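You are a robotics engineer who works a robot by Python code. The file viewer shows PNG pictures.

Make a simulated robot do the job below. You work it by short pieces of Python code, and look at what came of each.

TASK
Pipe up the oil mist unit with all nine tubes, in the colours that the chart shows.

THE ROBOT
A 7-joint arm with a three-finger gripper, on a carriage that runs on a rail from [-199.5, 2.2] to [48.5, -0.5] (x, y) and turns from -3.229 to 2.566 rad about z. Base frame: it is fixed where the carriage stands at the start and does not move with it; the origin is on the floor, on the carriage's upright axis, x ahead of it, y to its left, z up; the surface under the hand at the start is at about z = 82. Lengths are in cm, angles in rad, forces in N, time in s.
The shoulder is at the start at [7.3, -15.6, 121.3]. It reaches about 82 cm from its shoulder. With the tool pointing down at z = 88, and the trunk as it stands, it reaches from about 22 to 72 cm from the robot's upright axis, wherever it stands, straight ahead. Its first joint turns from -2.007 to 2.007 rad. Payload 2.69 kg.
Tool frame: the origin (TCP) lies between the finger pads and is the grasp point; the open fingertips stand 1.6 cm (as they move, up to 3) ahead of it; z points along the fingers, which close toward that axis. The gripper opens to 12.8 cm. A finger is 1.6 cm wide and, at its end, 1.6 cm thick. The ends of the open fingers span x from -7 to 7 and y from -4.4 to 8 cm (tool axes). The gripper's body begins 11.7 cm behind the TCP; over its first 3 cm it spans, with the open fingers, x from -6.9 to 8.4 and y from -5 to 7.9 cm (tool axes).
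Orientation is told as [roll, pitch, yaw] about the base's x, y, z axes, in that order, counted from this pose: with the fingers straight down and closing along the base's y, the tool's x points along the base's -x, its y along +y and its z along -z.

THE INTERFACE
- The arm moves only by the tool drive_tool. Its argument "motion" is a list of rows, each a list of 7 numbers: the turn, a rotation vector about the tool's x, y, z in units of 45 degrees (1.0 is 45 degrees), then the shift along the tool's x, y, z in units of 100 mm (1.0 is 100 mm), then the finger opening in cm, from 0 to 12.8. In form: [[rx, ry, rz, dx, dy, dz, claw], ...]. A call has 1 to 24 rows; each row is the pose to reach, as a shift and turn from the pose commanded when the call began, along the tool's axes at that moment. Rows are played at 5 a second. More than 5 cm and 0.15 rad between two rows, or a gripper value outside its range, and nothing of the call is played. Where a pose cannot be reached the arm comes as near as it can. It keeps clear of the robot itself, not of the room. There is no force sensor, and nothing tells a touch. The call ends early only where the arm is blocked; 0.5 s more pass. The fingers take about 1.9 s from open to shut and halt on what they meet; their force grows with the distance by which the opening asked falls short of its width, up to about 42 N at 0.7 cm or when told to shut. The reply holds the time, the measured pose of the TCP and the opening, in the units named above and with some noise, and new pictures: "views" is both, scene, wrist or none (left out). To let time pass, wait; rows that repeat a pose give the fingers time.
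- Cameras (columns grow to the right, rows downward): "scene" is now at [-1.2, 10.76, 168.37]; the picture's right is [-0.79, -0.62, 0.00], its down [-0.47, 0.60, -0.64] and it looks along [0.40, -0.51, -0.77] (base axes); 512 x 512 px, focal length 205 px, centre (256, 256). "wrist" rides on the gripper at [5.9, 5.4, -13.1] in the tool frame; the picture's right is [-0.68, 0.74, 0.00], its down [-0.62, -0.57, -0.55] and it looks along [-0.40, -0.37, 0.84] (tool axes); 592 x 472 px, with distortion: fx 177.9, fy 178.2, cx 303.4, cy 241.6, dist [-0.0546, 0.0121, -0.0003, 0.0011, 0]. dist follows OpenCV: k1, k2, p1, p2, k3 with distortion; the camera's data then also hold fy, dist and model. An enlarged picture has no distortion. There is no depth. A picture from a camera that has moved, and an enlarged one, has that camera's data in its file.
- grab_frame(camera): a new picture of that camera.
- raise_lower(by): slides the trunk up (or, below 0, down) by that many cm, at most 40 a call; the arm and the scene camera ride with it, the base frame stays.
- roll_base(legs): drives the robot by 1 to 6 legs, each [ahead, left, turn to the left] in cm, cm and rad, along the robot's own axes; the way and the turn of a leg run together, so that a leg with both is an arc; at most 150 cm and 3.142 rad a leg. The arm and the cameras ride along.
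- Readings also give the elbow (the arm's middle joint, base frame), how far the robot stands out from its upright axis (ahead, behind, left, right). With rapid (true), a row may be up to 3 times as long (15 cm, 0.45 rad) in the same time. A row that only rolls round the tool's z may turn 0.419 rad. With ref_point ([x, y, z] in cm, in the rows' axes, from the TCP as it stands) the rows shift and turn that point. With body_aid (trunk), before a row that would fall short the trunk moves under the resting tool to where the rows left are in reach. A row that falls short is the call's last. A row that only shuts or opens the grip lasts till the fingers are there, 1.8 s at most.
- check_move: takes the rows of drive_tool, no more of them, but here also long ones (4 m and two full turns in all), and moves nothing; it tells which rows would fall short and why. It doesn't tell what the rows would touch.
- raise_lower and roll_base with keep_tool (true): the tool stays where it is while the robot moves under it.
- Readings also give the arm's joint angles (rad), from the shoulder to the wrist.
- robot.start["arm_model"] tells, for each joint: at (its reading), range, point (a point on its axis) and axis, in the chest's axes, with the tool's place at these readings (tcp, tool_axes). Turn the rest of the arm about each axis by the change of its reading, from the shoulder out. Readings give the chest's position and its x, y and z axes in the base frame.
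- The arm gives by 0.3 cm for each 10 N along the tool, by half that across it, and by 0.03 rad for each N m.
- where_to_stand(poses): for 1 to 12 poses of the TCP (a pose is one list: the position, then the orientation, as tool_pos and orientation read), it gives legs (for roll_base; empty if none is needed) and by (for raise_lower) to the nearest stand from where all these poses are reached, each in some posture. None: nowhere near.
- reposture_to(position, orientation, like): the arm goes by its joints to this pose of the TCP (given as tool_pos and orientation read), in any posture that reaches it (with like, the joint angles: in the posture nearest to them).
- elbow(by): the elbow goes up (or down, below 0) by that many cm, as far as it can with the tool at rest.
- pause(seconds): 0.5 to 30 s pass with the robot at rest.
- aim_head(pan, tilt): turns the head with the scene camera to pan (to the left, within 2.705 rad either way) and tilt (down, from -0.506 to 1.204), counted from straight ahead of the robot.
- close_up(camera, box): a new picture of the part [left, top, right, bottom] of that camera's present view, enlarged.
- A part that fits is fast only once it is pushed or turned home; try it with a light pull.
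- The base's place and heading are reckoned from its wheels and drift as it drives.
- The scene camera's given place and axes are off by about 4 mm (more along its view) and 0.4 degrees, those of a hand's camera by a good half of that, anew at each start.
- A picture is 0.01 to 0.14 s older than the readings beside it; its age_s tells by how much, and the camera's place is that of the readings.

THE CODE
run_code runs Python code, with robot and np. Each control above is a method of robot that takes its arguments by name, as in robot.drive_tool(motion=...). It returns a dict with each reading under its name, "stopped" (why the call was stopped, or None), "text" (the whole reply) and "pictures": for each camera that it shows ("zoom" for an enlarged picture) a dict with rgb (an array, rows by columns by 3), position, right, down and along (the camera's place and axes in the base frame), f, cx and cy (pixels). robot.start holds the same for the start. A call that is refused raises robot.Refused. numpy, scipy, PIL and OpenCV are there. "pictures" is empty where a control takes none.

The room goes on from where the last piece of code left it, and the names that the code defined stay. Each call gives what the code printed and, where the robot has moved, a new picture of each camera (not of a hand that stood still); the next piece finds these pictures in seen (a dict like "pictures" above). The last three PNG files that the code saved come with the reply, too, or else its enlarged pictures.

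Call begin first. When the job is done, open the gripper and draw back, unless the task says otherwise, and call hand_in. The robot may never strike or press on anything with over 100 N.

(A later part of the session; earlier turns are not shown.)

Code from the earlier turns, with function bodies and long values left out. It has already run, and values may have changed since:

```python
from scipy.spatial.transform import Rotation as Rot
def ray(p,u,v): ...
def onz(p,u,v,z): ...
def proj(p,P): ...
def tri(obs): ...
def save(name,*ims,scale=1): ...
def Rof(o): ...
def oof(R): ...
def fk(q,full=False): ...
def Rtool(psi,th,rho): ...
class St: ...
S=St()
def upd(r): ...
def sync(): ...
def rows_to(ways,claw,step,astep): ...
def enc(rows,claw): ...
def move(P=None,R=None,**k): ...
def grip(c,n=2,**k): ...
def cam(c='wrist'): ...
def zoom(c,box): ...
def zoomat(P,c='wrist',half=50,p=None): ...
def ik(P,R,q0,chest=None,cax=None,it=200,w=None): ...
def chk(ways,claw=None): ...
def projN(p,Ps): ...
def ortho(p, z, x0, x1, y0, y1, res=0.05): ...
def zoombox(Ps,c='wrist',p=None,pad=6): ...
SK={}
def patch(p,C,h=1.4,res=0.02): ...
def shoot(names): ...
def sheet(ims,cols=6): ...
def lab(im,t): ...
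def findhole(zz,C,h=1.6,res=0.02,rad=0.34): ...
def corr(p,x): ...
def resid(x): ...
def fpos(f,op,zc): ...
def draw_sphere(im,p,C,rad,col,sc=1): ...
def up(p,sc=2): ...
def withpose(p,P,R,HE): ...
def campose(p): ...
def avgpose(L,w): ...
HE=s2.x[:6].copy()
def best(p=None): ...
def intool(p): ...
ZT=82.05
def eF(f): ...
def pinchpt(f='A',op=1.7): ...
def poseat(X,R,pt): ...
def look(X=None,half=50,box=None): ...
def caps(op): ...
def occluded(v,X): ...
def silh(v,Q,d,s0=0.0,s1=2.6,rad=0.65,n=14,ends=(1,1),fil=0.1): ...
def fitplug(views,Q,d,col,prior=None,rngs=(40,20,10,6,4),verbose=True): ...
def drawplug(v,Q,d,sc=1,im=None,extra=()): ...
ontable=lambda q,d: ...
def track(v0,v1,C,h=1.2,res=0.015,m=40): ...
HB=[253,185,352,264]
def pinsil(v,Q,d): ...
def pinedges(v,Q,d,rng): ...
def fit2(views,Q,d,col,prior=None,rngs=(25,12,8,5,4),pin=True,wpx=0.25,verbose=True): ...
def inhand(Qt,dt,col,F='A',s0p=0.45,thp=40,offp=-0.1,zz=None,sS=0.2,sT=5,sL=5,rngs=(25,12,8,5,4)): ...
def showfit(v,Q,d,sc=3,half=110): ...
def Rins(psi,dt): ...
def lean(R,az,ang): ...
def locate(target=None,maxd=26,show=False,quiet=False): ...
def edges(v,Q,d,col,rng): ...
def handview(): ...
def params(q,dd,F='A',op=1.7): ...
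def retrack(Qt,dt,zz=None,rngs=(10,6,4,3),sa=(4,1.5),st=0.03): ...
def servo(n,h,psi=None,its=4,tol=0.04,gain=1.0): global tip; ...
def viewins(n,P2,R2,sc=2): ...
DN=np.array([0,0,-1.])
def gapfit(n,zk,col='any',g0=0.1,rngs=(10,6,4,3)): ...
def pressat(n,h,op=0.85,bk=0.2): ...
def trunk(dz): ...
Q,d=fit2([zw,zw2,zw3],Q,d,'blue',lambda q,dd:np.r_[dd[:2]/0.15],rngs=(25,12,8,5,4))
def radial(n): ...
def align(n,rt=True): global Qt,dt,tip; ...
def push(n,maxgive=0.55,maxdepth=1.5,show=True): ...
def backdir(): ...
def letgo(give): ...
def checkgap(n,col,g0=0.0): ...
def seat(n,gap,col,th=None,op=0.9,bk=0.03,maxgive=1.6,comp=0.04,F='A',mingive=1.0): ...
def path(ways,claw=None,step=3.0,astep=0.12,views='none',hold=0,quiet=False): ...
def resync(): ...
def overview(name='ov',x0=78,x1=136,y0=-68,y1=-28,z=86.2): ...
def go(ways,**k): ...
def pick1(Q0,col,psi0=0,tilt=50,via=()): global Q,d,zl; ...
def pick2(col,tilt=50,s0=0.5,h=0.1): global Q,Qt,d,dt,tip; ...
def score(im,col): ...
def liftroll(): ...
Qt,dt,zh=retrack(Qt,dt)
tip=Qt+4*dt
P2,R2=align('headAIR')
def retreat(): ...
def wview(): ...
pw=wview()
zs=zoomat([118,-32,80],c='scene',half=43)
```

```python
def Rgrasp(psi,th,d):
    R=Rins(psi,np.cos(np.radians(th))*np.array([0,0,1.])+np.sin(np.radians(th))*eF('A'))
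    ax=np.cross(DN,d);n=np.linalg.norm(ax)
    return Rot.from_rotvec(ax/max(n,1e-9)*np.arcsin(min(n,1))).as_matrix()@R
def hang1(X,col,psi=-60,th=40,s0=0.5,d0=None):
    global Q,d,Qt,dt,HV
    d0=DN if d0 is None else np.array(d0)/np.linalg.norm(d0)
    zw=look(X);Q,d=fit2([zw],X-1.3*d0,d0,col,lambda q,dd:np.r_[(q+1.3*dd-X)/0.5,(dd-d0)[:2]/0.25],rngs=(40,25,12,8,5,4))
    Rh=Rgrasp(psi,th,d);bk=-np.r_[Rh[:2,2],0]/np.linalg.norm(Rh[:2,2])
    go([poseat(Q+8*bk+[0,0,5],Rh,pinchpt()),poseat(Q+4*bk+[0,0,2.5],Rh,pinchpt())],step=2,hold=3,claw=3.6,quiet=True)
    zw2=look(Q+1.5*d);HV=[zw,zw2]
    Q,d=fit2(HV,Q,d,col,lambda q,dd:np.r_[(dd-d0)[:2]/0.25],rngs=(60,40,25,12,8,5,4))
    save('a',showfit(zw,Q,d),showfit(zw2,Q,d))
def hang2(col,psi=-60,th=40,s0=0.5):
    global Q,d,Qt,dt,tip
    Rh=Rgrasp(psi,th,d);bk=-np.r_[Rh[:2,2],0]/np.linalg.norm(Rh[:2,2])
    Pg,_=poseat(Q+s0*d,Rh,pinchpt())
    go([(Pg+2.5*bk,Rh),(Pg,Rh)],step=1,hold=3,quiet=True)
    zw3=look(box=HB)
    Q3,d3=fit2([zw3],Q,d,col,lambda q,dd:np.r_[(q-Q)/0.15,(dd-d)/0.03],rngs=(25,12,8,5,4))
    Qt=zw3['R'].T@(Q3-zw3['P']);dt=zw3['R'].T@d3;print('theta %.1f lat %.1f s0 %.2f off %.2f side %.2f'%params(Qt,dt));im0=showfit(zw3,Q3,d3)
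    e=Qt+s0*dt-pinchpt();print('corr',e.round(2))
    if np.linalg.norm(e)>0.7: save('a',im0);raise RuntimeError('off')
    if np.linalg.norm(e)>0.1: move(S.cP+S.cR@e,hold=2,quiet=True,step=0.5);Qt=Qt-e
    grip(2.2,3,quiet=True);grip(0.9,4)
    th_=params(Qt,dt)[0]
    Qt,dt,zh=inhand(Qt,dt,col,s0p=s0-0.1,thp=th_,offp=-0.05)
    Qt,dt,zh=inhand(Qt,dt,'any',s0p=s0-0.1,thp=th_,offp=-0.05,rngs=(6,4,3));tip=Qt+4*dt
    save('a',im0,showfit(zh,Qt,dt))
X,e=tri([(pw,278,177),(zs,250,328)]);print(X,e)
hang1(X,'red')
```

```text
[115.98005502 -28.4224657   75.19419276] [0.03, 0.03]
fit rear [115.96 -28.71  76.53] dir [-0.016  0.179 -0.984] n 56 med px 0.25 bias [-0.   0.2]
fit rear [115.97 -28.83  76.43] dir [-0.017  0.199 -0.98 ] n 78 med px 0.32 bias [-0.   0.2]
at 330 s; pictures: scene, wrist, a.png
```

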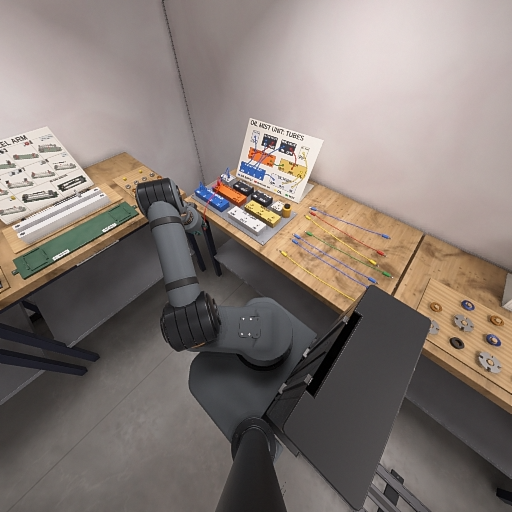

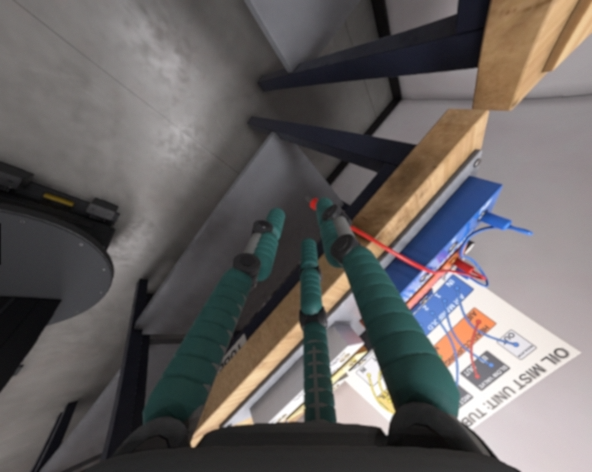

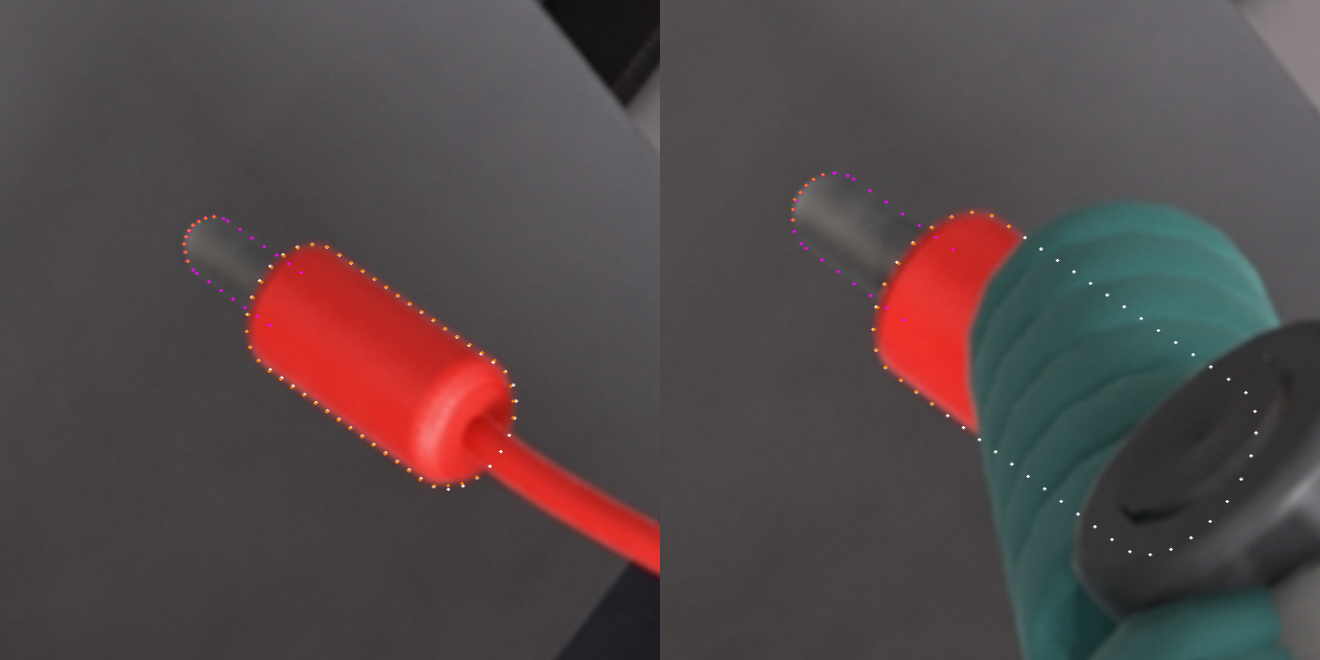

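```python
Rh=Rgrasp(-75,40,d);bk=-np.r_[Rh[:2,2],0]/np.linalg.norm(Rh[:2,2])
go([poseat(Q+4*bk+[0,0,1],Rh,pinchpt())],claw=3.2,quiet=True)
hang2('red',psi=-75)
```

```text
fit rear [116.02 -28.87  76.4 ] dir [-0.026  0.199 -0.98 ] n 51 med px 0.33 bias [-1.1 -0.1]
theta 40.2 lat -0.5 s0 0.56 off -0.00 side 0.02
corr [-0.03  0.04 -0.05]
at [115.4  -26.94  77.57] err [-0.02 -0.03 -0.12] aerr 0.007 op 1.65 q [-0.39  0.8   1.18  1.2  -0.93  0.62  1.89] t 335.2
fit rear [-0.99  0.59  2.34] dir [ 0.592 -0.309  0.745] n 33 med px 0.17 bias [-0.4  0. ]
theta 41.9 lat 1.6 s0 0.31 off -0.18 side 0.02 tip [ 1.37 -0.65  5.32]
fit rear [-0.99  0.58  2.31] dir [ 0.59  -0.304  0.748] n 34 med px 0.26 bias [-0.4  0. ]
theta 41.6 lat 1.8 s0 0.32 off -0.15 side 0.02 tip [ 1.38 -0.64  5.3 ]
at 335 s; pictures: scene, wrist, a.png
```

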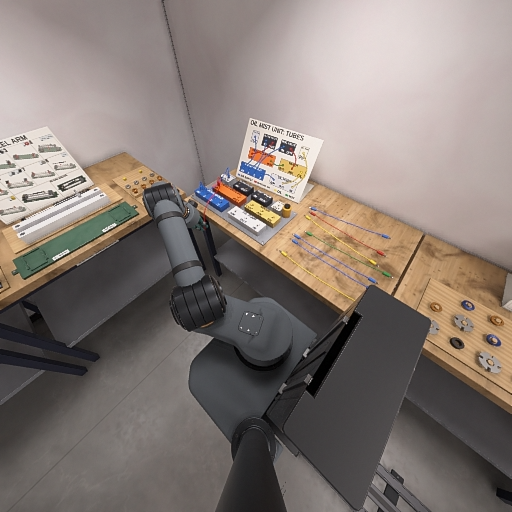

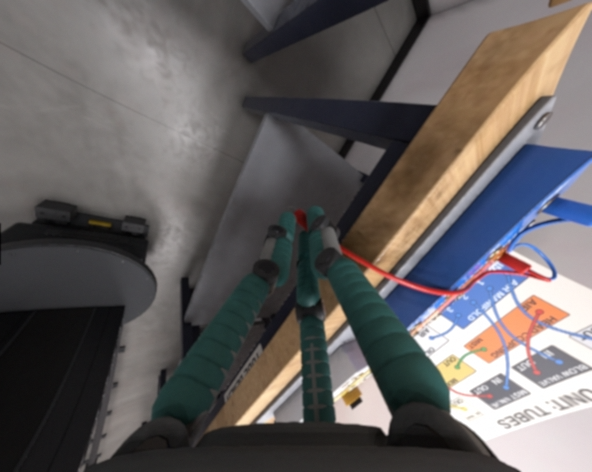

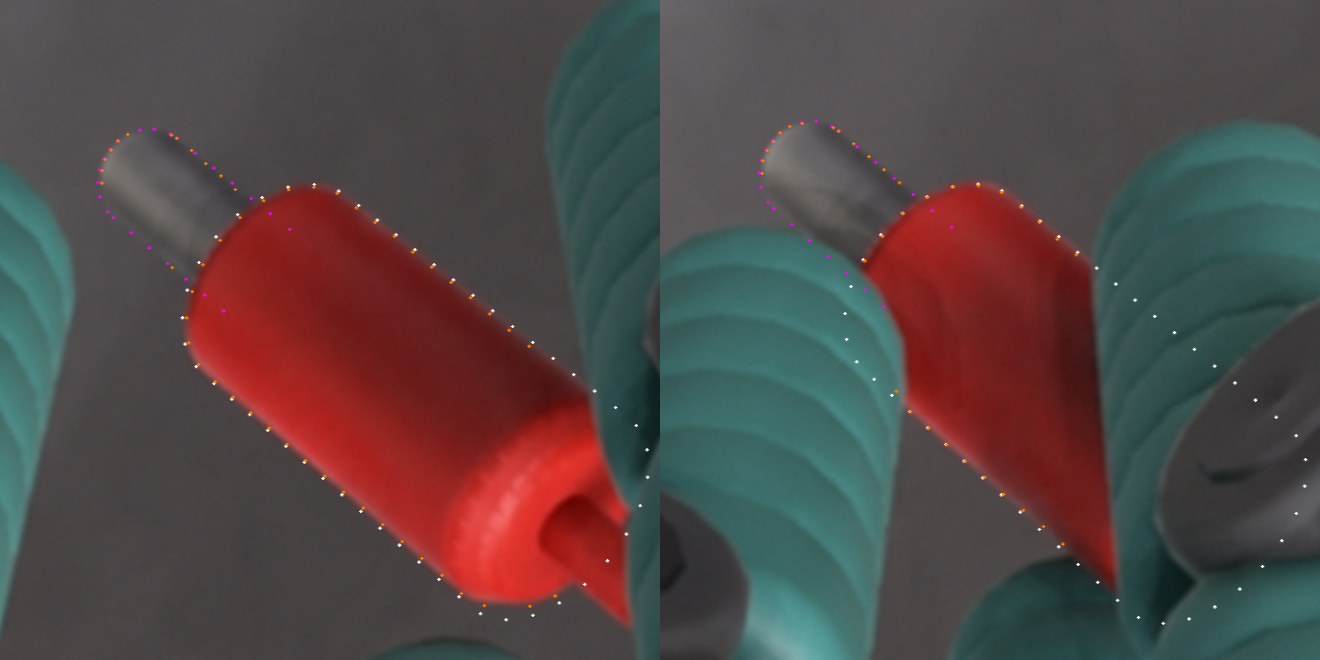

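```python
sk=SK['blowOUT'];Ri=Rins(-48,dt);t0=S.cP+S.cR@tip
go([poseat(t0+[0,1.5,3],S.cR,tip),poseat([116,-24.5,84],Rins(-65,dt),tip),poseat([116,-28,94],Ri,tip),poseat([114,-38,100],Ri,tip),poseat([111,-50,98],Ri,tip),poseat(sk+[0,0,6],Ri,tip),poseat(sk+[0,0,2.3],Ri,tip)],step=1.5,hold=4)
def hover(n):
    global Qt,dt,tip
    Qt,dt,zh=retrack(Qt,dt);tip=Qt+4*dt
    P2,R2,ob=locate(n,show=True);print((P2+R2@tip-SK[n]).round(2))
    save('a',showfit(zh,Qt,dt),viewins(n,P2,R2))
hover('blowOUT')
```

```text
at [109.09 -54.56  93.39] err [-0.21  0.17 -0.07] aerr 0.005 op 1.65 q [ 0.55  0.26  0.79  1.48 -0.12  0.17  0.53] t 345.3
theta 41.8 lat 1.6 s0 0.31 off -0.15 side 0.02 tip [ 1.38 -0.65  5.3 ]
locate ['blowIN', 'blowOUT', 'mistIN', 'mistOUT', 'headMIST', 'mixOUT', 'mixAIR'] dP vs cmd [-0.22  0.15 -0.08] rot [-0.0029 -0.0051 -0.0065] cost 4.0
[-0.22  0.12  2.23]
at 345 s; pictures: scene, wrist, loc.png, a.png
```

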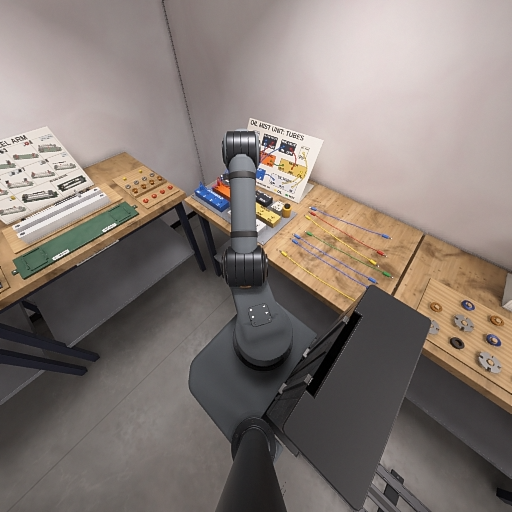

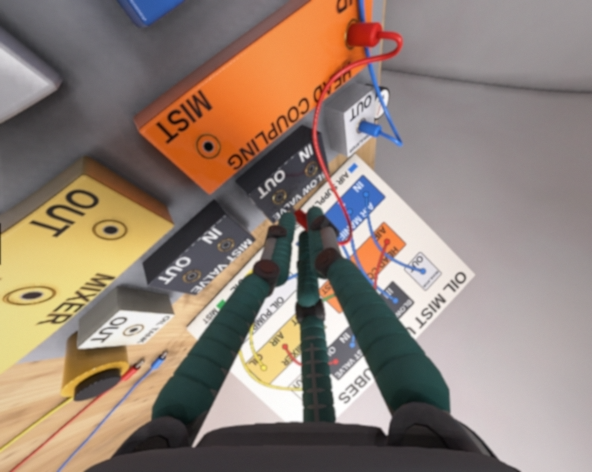

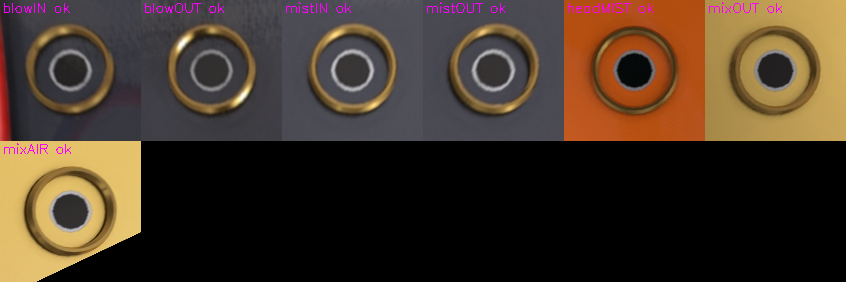

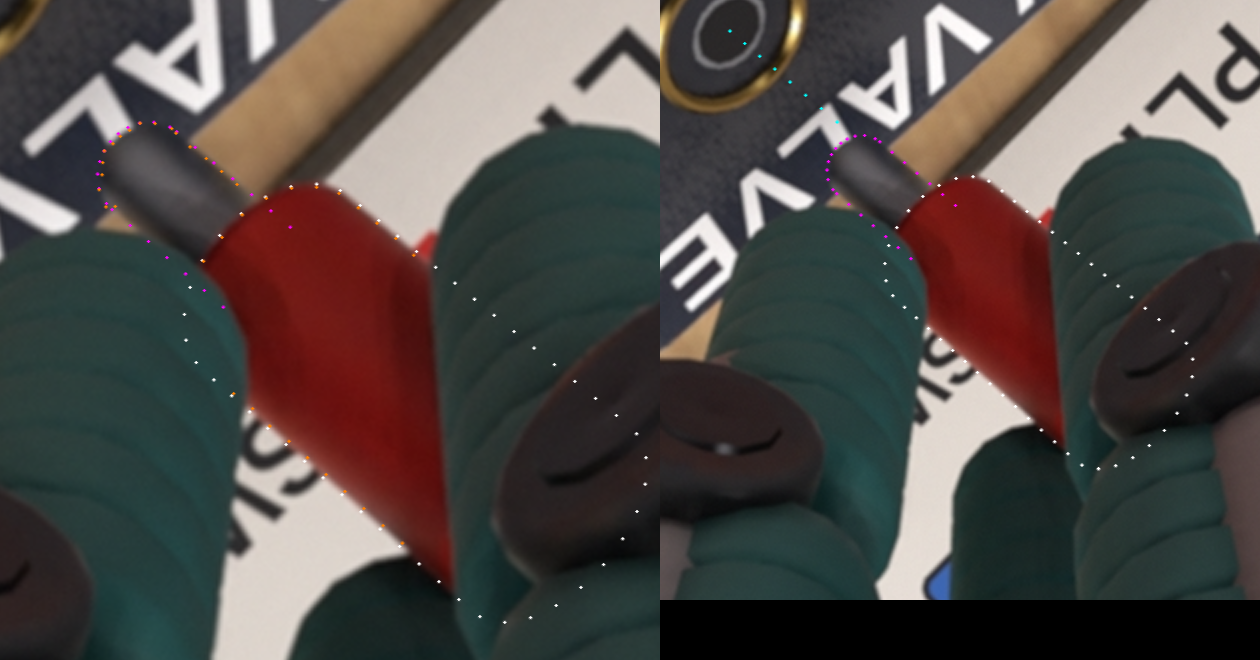

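```python
P2,R2=align('blowOUT');save('a',viewins('blowOUT',P2,R2))
dep,want=push('blowOUT')
```

```text
err [-0.22  0.12  1.23] axis [-0.  -0.1] ['blowIN', 'blowOUT', 'mistIN', 'mistOUT', 'headMIST', 'mixOUT', 'mixAIR']
  err [ 0.09 -0.08  0.17] axis [ 0.  -0.2] ['blowIN', 'blowOUT', 'mistIN', 'mistOUT', 'headMIST', 'mixOUT', 'mixAIR']
  err [0.02 0.14 0.06] axis [-0.  -0.1] ['blowIN', 'blowOUT', 'mistIN', 'mistOUT', 'headMIST', 'mixOUT', 'mixAIR']
theta 43.0 lat 1.5 s0 0.32 off -0.15 side 0.03 tip [ 1.43 -0.68  5.25]
  err [-0.04  0.19  0.56] axis [-1.   0.7] ['blowIN', 'blowOUT', 'mistIN', 'mistOUT', 'headMIST', 'mixOUT', 'mixAIR']
  err [0.03 0.02 0.18] axis [-0.3  0. ] ['blowIN', 'blowOUT', 'mistIN', 'mistOUT', 'headMIST', 'mixOUT']
  err [-0.05 -0.05 -0.06] axis [-0.3 -0. ] ['blowIN', 'blowOUT', 'mistIN', 'mistOUT', 'headMIST', 'mixOUT']
  err [-0.04 -0.04 -0.05] axis [-0.3 -0. ] ['blowIN', 'blowOUT', 'mistIN', 'mistOUT', 'headMIST', 'mixOUT']
  err [-0.04  0.08 -0.06] axis [-0.3 -0. ] ['blowIN', 'blowOUT', 'mistIN', 'mistOUT', 'headMIST', 'mixOUT']
  tip [-0.04  0.09  0.09] want 0.14 give 0.04 1.65 5
  tip [ 0.04  0.01 -0.08] want -0.16 give 0.26 1.65 5
  tip [ 0.04  0.01 -0.19] want -0.46 give 0.36 1.65 5
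  tip [ 0.09 -0.03 -0.47] want -0.76 give 0.48 1.65 5
  tip [ 0.09 -0.04 -0.82] want -1.06 give 0.31 1.65 5
  tip [ 0.09 -0.04 -0.86] want -1.36 give 0.63 1.65 5
at 355 s; pictures: scene, wrist, a.png, push.png
```

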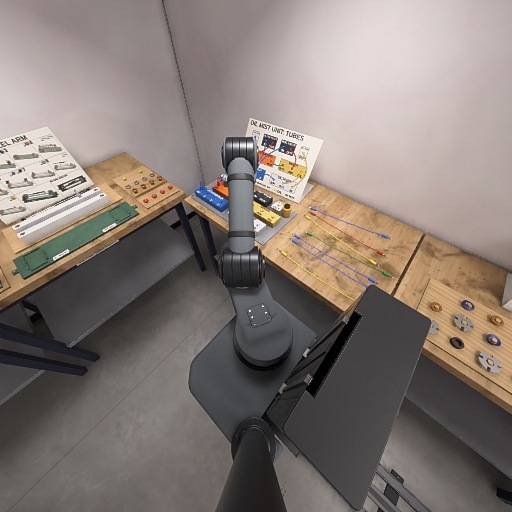

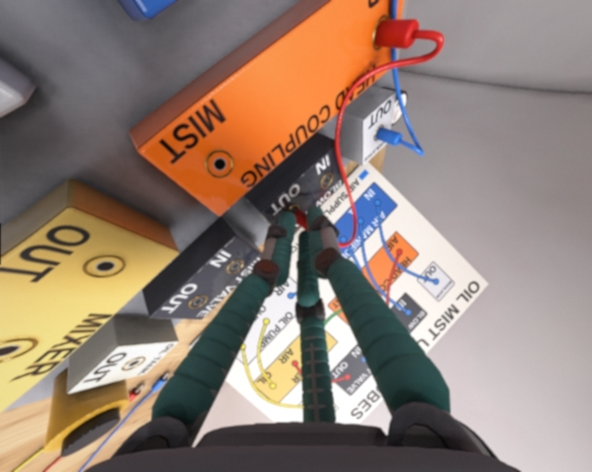

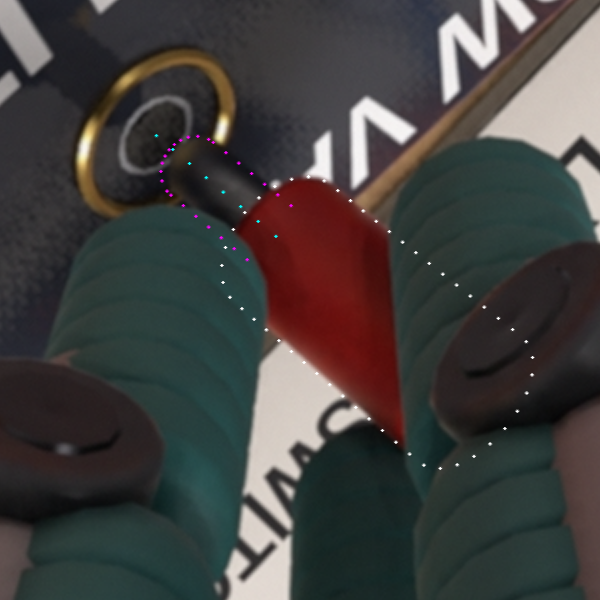

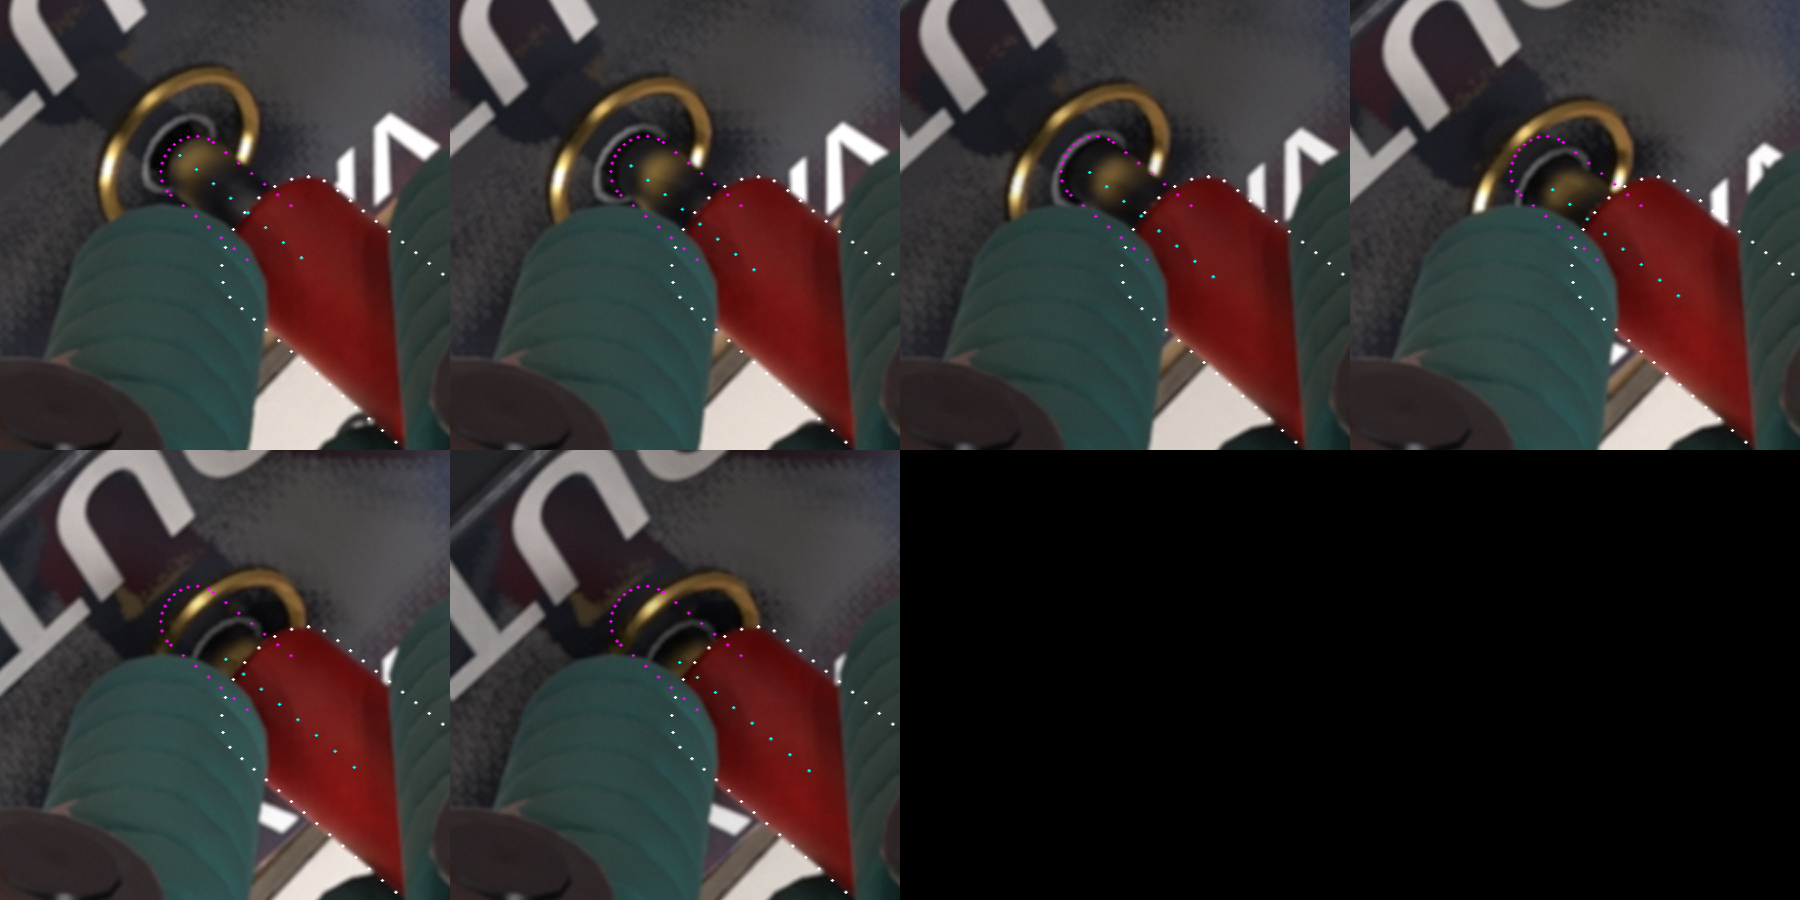

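```python
letgo(0.6);seat('blowOUT',0.55,'red');
```

```text
press start err [ 0.04  0.05 -0.  ] 5
  pinch bk -0.01 side -0.05 h 3.98 give 0.02 0.83 5
  pinch bk 0.04 side -0.03 h 3.77 give -0.01 0.83 5
  pinch bk 0.07 side -0.02 h 3.69 give 0.27 0.9 5
  pinch bk 0.00 side 0.02 h 3.66 give 0.47 0.9 5
  pinch bk 0.10 side 0.02 h 3.60 give 0.65 0.9 5
  pinch bk 0.09 side 0.03 h 3.52 give 0.84 0.9 5
  pinch bk -0.01 side 0.03 h 3.48 give 0.98 0.91 5
  pinch bk 0.13 side 0.01 h 3.06 give 0.87 0.91 5
  pinch bk 0.16 side -0.01 h 3.04 give 1.10 0.91 5
blowOUT gap -0.13 tilt [-0.1  0.1]
at 372 s; pictures: scene, wrist, seat.png, gap.png
```

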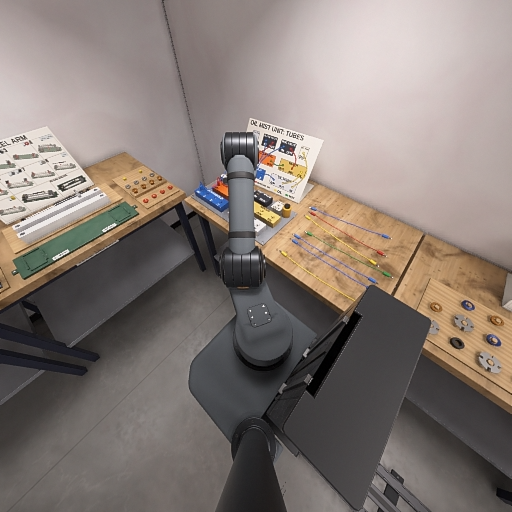

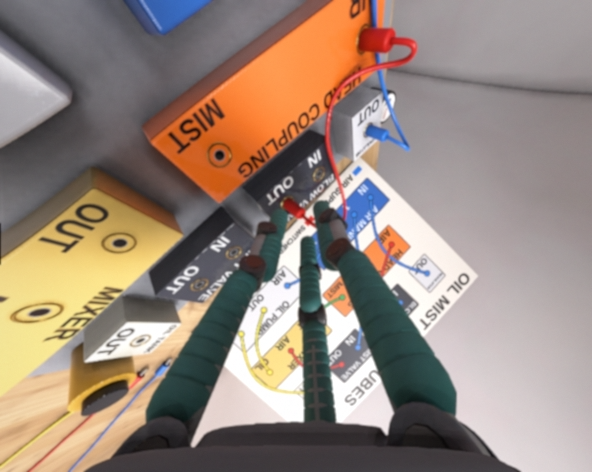

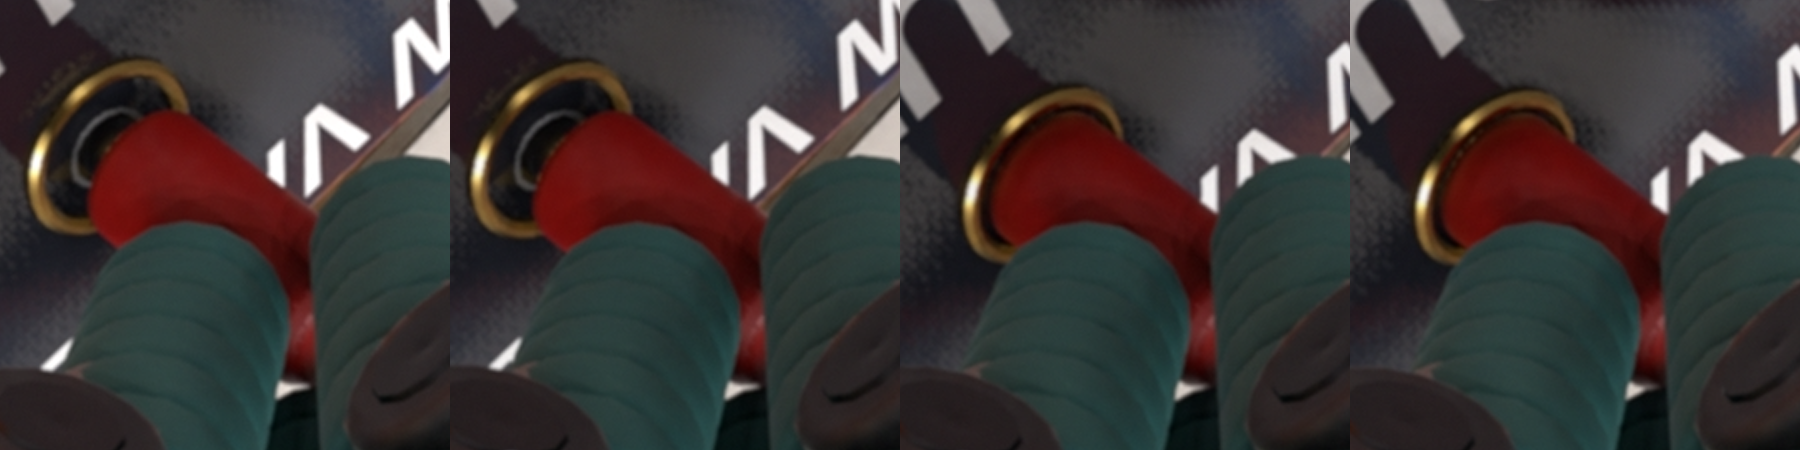

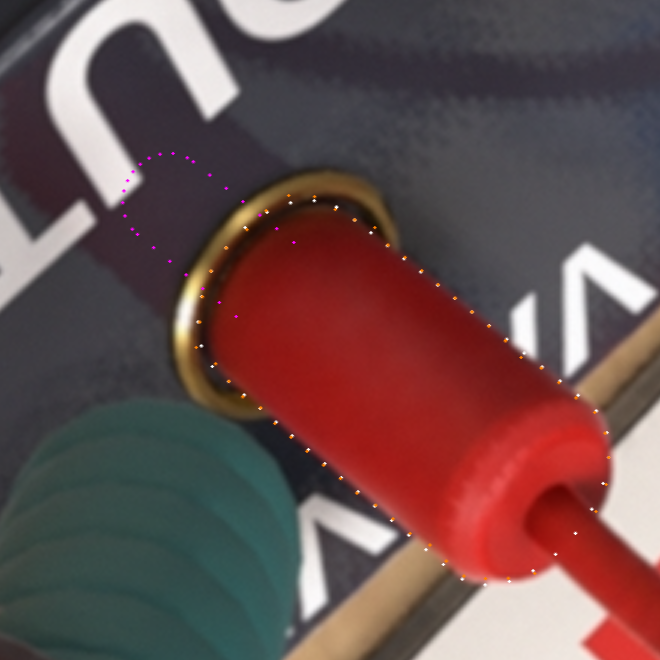

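```python
retreat()
go([([110,-46,103],Rtool(-35,40,120)),([116,-50,103],Rtool(-35,45,42))],step=2,hold=2)
grip(11,2,quiet=True);ov1=overview('ov1')
go([([106,-50,103],Rtool(-35,35,42))],hold=2,quiet=True);ov2=overview('ov2')
```

```text
at [116.14 -49.9  102.98] err [ 0.14  0.1  -0.02] aerr 0.001 op 2.95 q [0.36 0.43 0.73 1.22 0.2  0.51 1.84] t 377.3
at 380 s; pictures: scene, wrist, ov1.png, ov2.png
```

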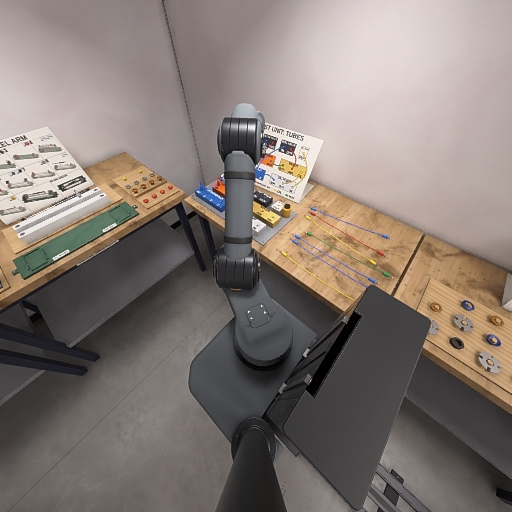

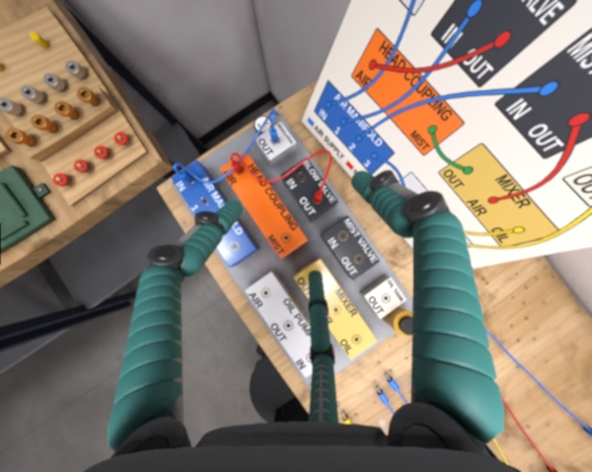

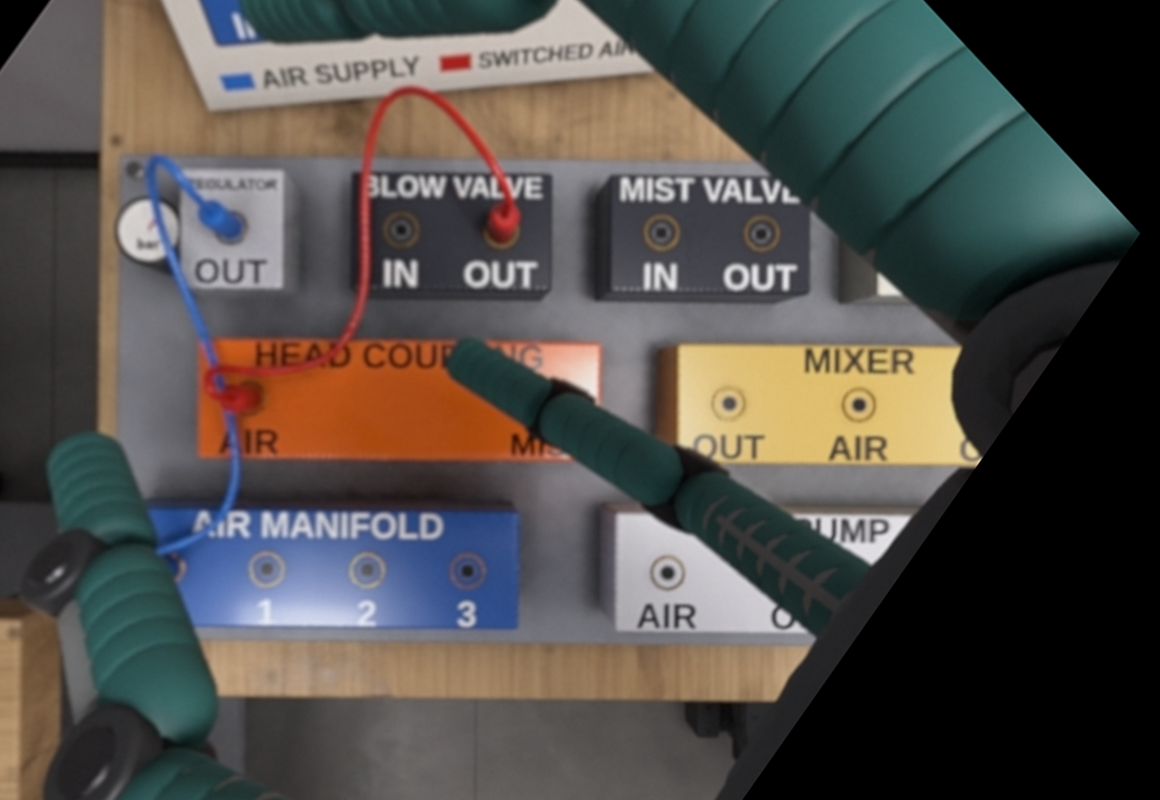

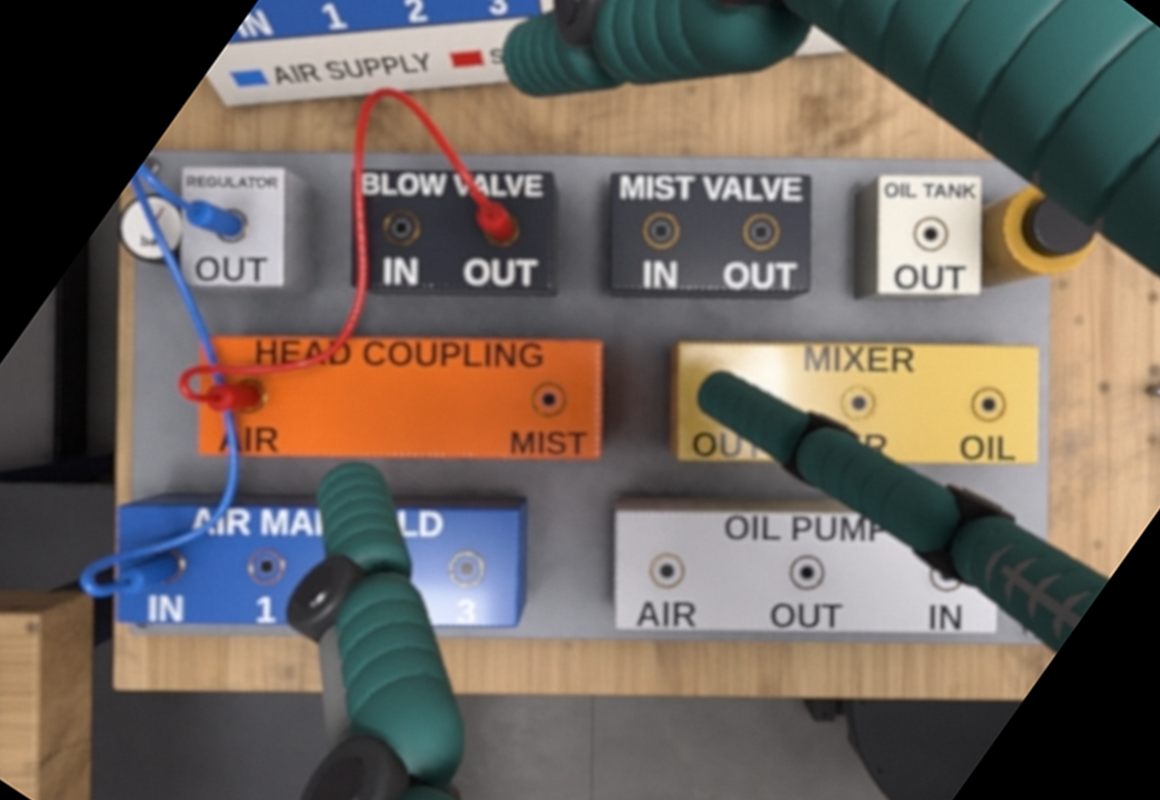

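```python
def pick2(col,tilt=50,s0=0.55,h=0.08):
    global Q,d,Qt,dt,tip
    Rp=Rtool(np.degrees(np.arctan2(d[1],d[0])),tilt,-30);X=Q+s0*d;X[2]=ZT+0.8
    go([poseat(X+[0,0,6],Rp,pinchpt()),poseat(X+[0,0,1.5],Rp,pinchpt())],step=1.5,hold=3,quiet=True)
    z2=look(box=HB);z2=dict(withpose(z2,S.cP,S.cR,HE),P=S.cP.copy(),R=S.cR.copy())
    Q2,d2=fit2([z2],Q,d,col,lambda q,dd:np.r_[(q[2]-Q[2])/0.03,(q-Q)[:2]/0.3,(dd-d)/0.01],rngs=(25,12,8,5,4))
    sh=(Q2+2.6*d2-Q-2.6*d)[:2];print('shift',sh.round(2));im0=showfit(z2,Q2,d2)
    if np.linalg.norm(sh)>0.6: save('a',im0);raise RuntimeError('shift')
    X[:2]+=sh
    move(*poseat(X+[0,0,1.3],Rp,pinchpt()),step=0.5,quiet=True)
    move(*poseat(X+[0,0,h],Rp,pinchpt()),step=0.4,hold=2)
    grip(1.9,2,quiet=True);grip(0.9,4)
    Qt=Rp.T@(X-(s0-0.15)*d+[0,0,-0.28]-poseat(X,Rp,pinchpt())[0]);dt=Rp.T@d
    move(S.cP+[0,0,3],step=1,hold=2,quiet=True)
    Qt,dt,zh=inhand(Qt,dt,col,s0p=s0-0.15,thp=90-tilt,offp=-0.25)
    Qt,dt,zh=inhand(Qt,dt,'any',s0p=s0-0.15,thp=90-tilt,offp=-0.25,rngs=(8,5,3));tip=Qt+4*dt
    save('a',im0,showfit(zh,Qt,dt))
def topick(y=-44):
    go([([95,-40,108],Rtool(-20,30,10)),([80,y,102],Rtool(-8,40,-20))],claw=2.6,quiet=True)
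topick();pick1([70.15,-45.1],'blue');save('b',showfit(zl,Q,d))
```

```text
at [ 68.11 -44.68  94.95] err [0.01 0.42 0.19] aerr 0.005 op 2.57 q [1.18 0.8  0.55 2.09 0.49 1.36 0.64] t 385.0
fit rear [ 70.01 -45.22  82.7 ] dir [ 0.997 -0.081 -0.001] n 67 med px 0.28 bias [-0.6 -0.4]
at 385 s; pictures: scene, wrist, a.png, b.png
```

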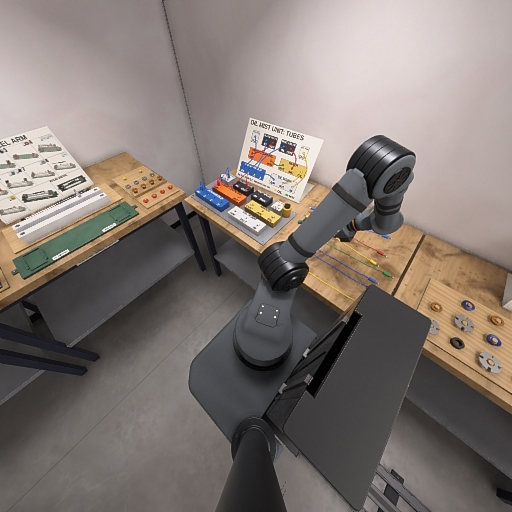

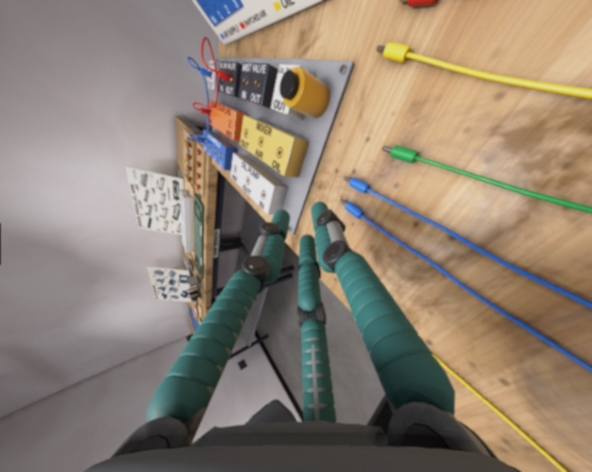

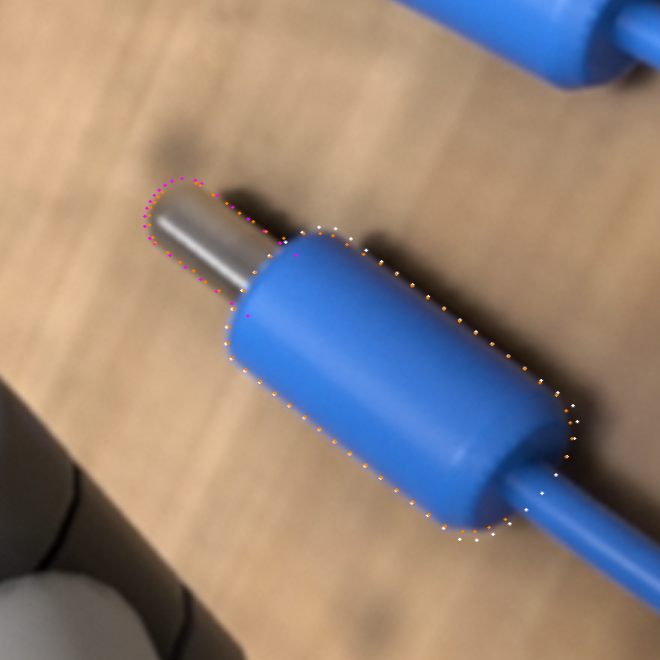

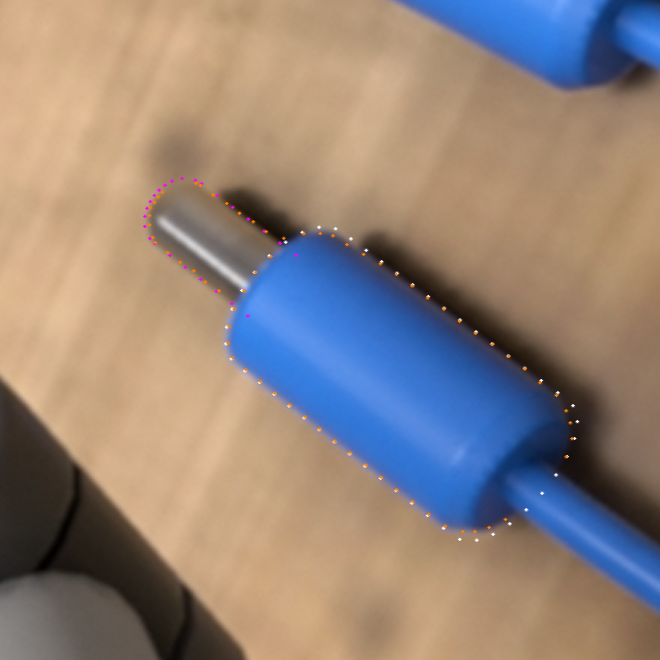

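```python
d=np.array([1,-0.05,0]);d/=np.linalg.norm(d);Q=Q+np.array([0,-0.04,0])
pick2('blue')
```

```text
fit rear [ 70.03 -45.35  82.7 ] dir [ 0.999 -0.051 -0.   ] n 32 med px 0.26 bias [ 0.2 -0.2]
shift [ 0.03 -0.09]
at [ 69.17 -45.03  85.38] err [-0.07  0.28  0.24] aerr 0.004 op 2.57 q [1.1  0.89 0.84 2.08 0.74 1.13 0.46] t 388.8
at [ 69.17 -45.03  85.38] err [-0.07  0.28  0.24] aerr 0.004 op 1.61 q [1.1  0.89 0.84 2.08 0.74 1.13 0.46] t 391.2
fit rear [-1.14  0.69  2.54] dir [ 0.549 -0.331  0.768] n 41 med px 0.47 bias [-1.  -0.2]
theta 39.9 lat -0.7 s0 0.27 off -0.46 side 0.03 tip [ 1.06 -0.63  5.61]
fit rear [-1.14  0.69  2.51] dir [ 0.554 -0.326  0.766] n 41 med px 0.34 bias [-0.7 -0.3]
theta 40.0 lat -0.3 s0 0.30 off -0.45 side 0.03 tip [ 1.07 -0.61  5.58]
at 392 s; pictures: scene, wrist, a.png
```

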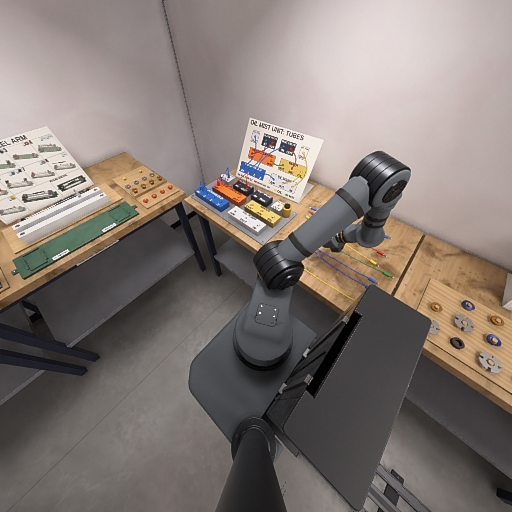

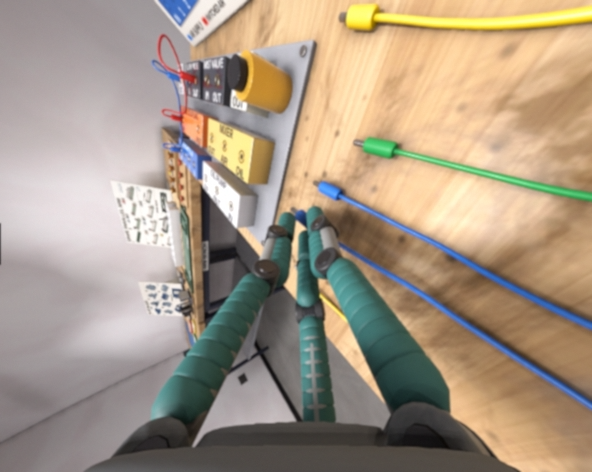

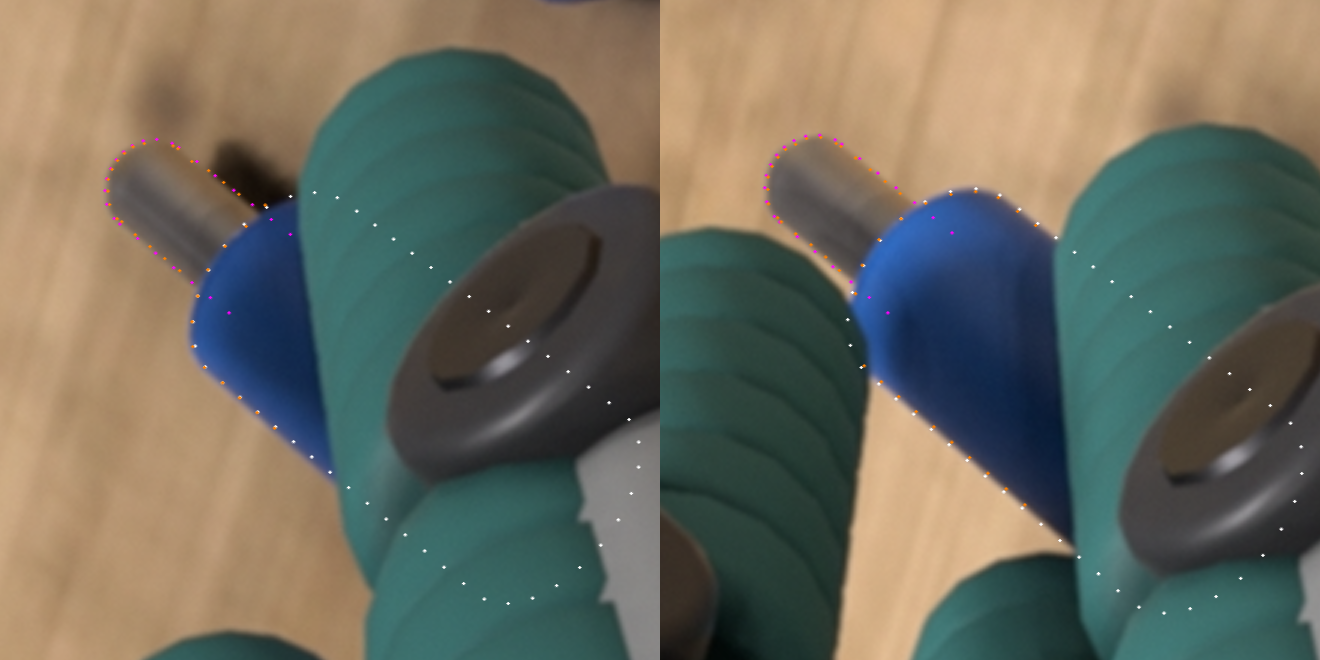

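```python
move(S.cP+[0,0,-3],step=0.7,hold=2,quiet=True)
grip(2.2,4,quiet=True)
move(S.cP+[0,0,-0.3]+0.08*d,step=0.3,hold=2)
grip(0.9,4)
move(S.cP+[0,0,3],step=1,hold=2,quiet=True)
Qt,dt,zh=inhand(Qt,dt,'blue',s0p=0.4,thp=40,offp=-0.25)
Qt,dt,zh=inhand(Qt,dt,'any',s0p=0.4,thp=40,offp=-0.25,rngs=(8,5,3));tip=Qt+4*dt
save('a',showfit(zh,Qt,dt))
```

```text
at [ 69.09 -45.15  85.16] err [-0.23  0.16  0.32] aerr 0.005 op 2.2 q [1.09 0.9  0.85 2.07 0.73 1.13 0.46] t 396.0
at [ 69.25 -45.14  85.06] err [-0.07  0.17  0.22] aerr 0.005 op 1.66 q [1.09 0.9  0.85 2.07 0.74 1.13 0.46] t 397.6
fit rear [-1.03  0.63  2.49] dir [ 0.556 -0.343  0.757] n 35 med px 0.42 bias [-0.9 -0.2]
theta 40.8 lat -1.1 s0 0.23 off -0.32 side 0.02 tip [ 1.19 -0.74  5.52]
fit rear [-1.03  0.62  2.46] dir [ 0.558 -0.338  0.758] n 35 med px 0.40 bias [-0.5 -0.2]
theta 40.7 lat -0.8 s0 0.25 off -0.30 side 0.02 tip [ 1.2  -0.73  5.49]
at 399 s; pictures: scene, wrist, a.png
```

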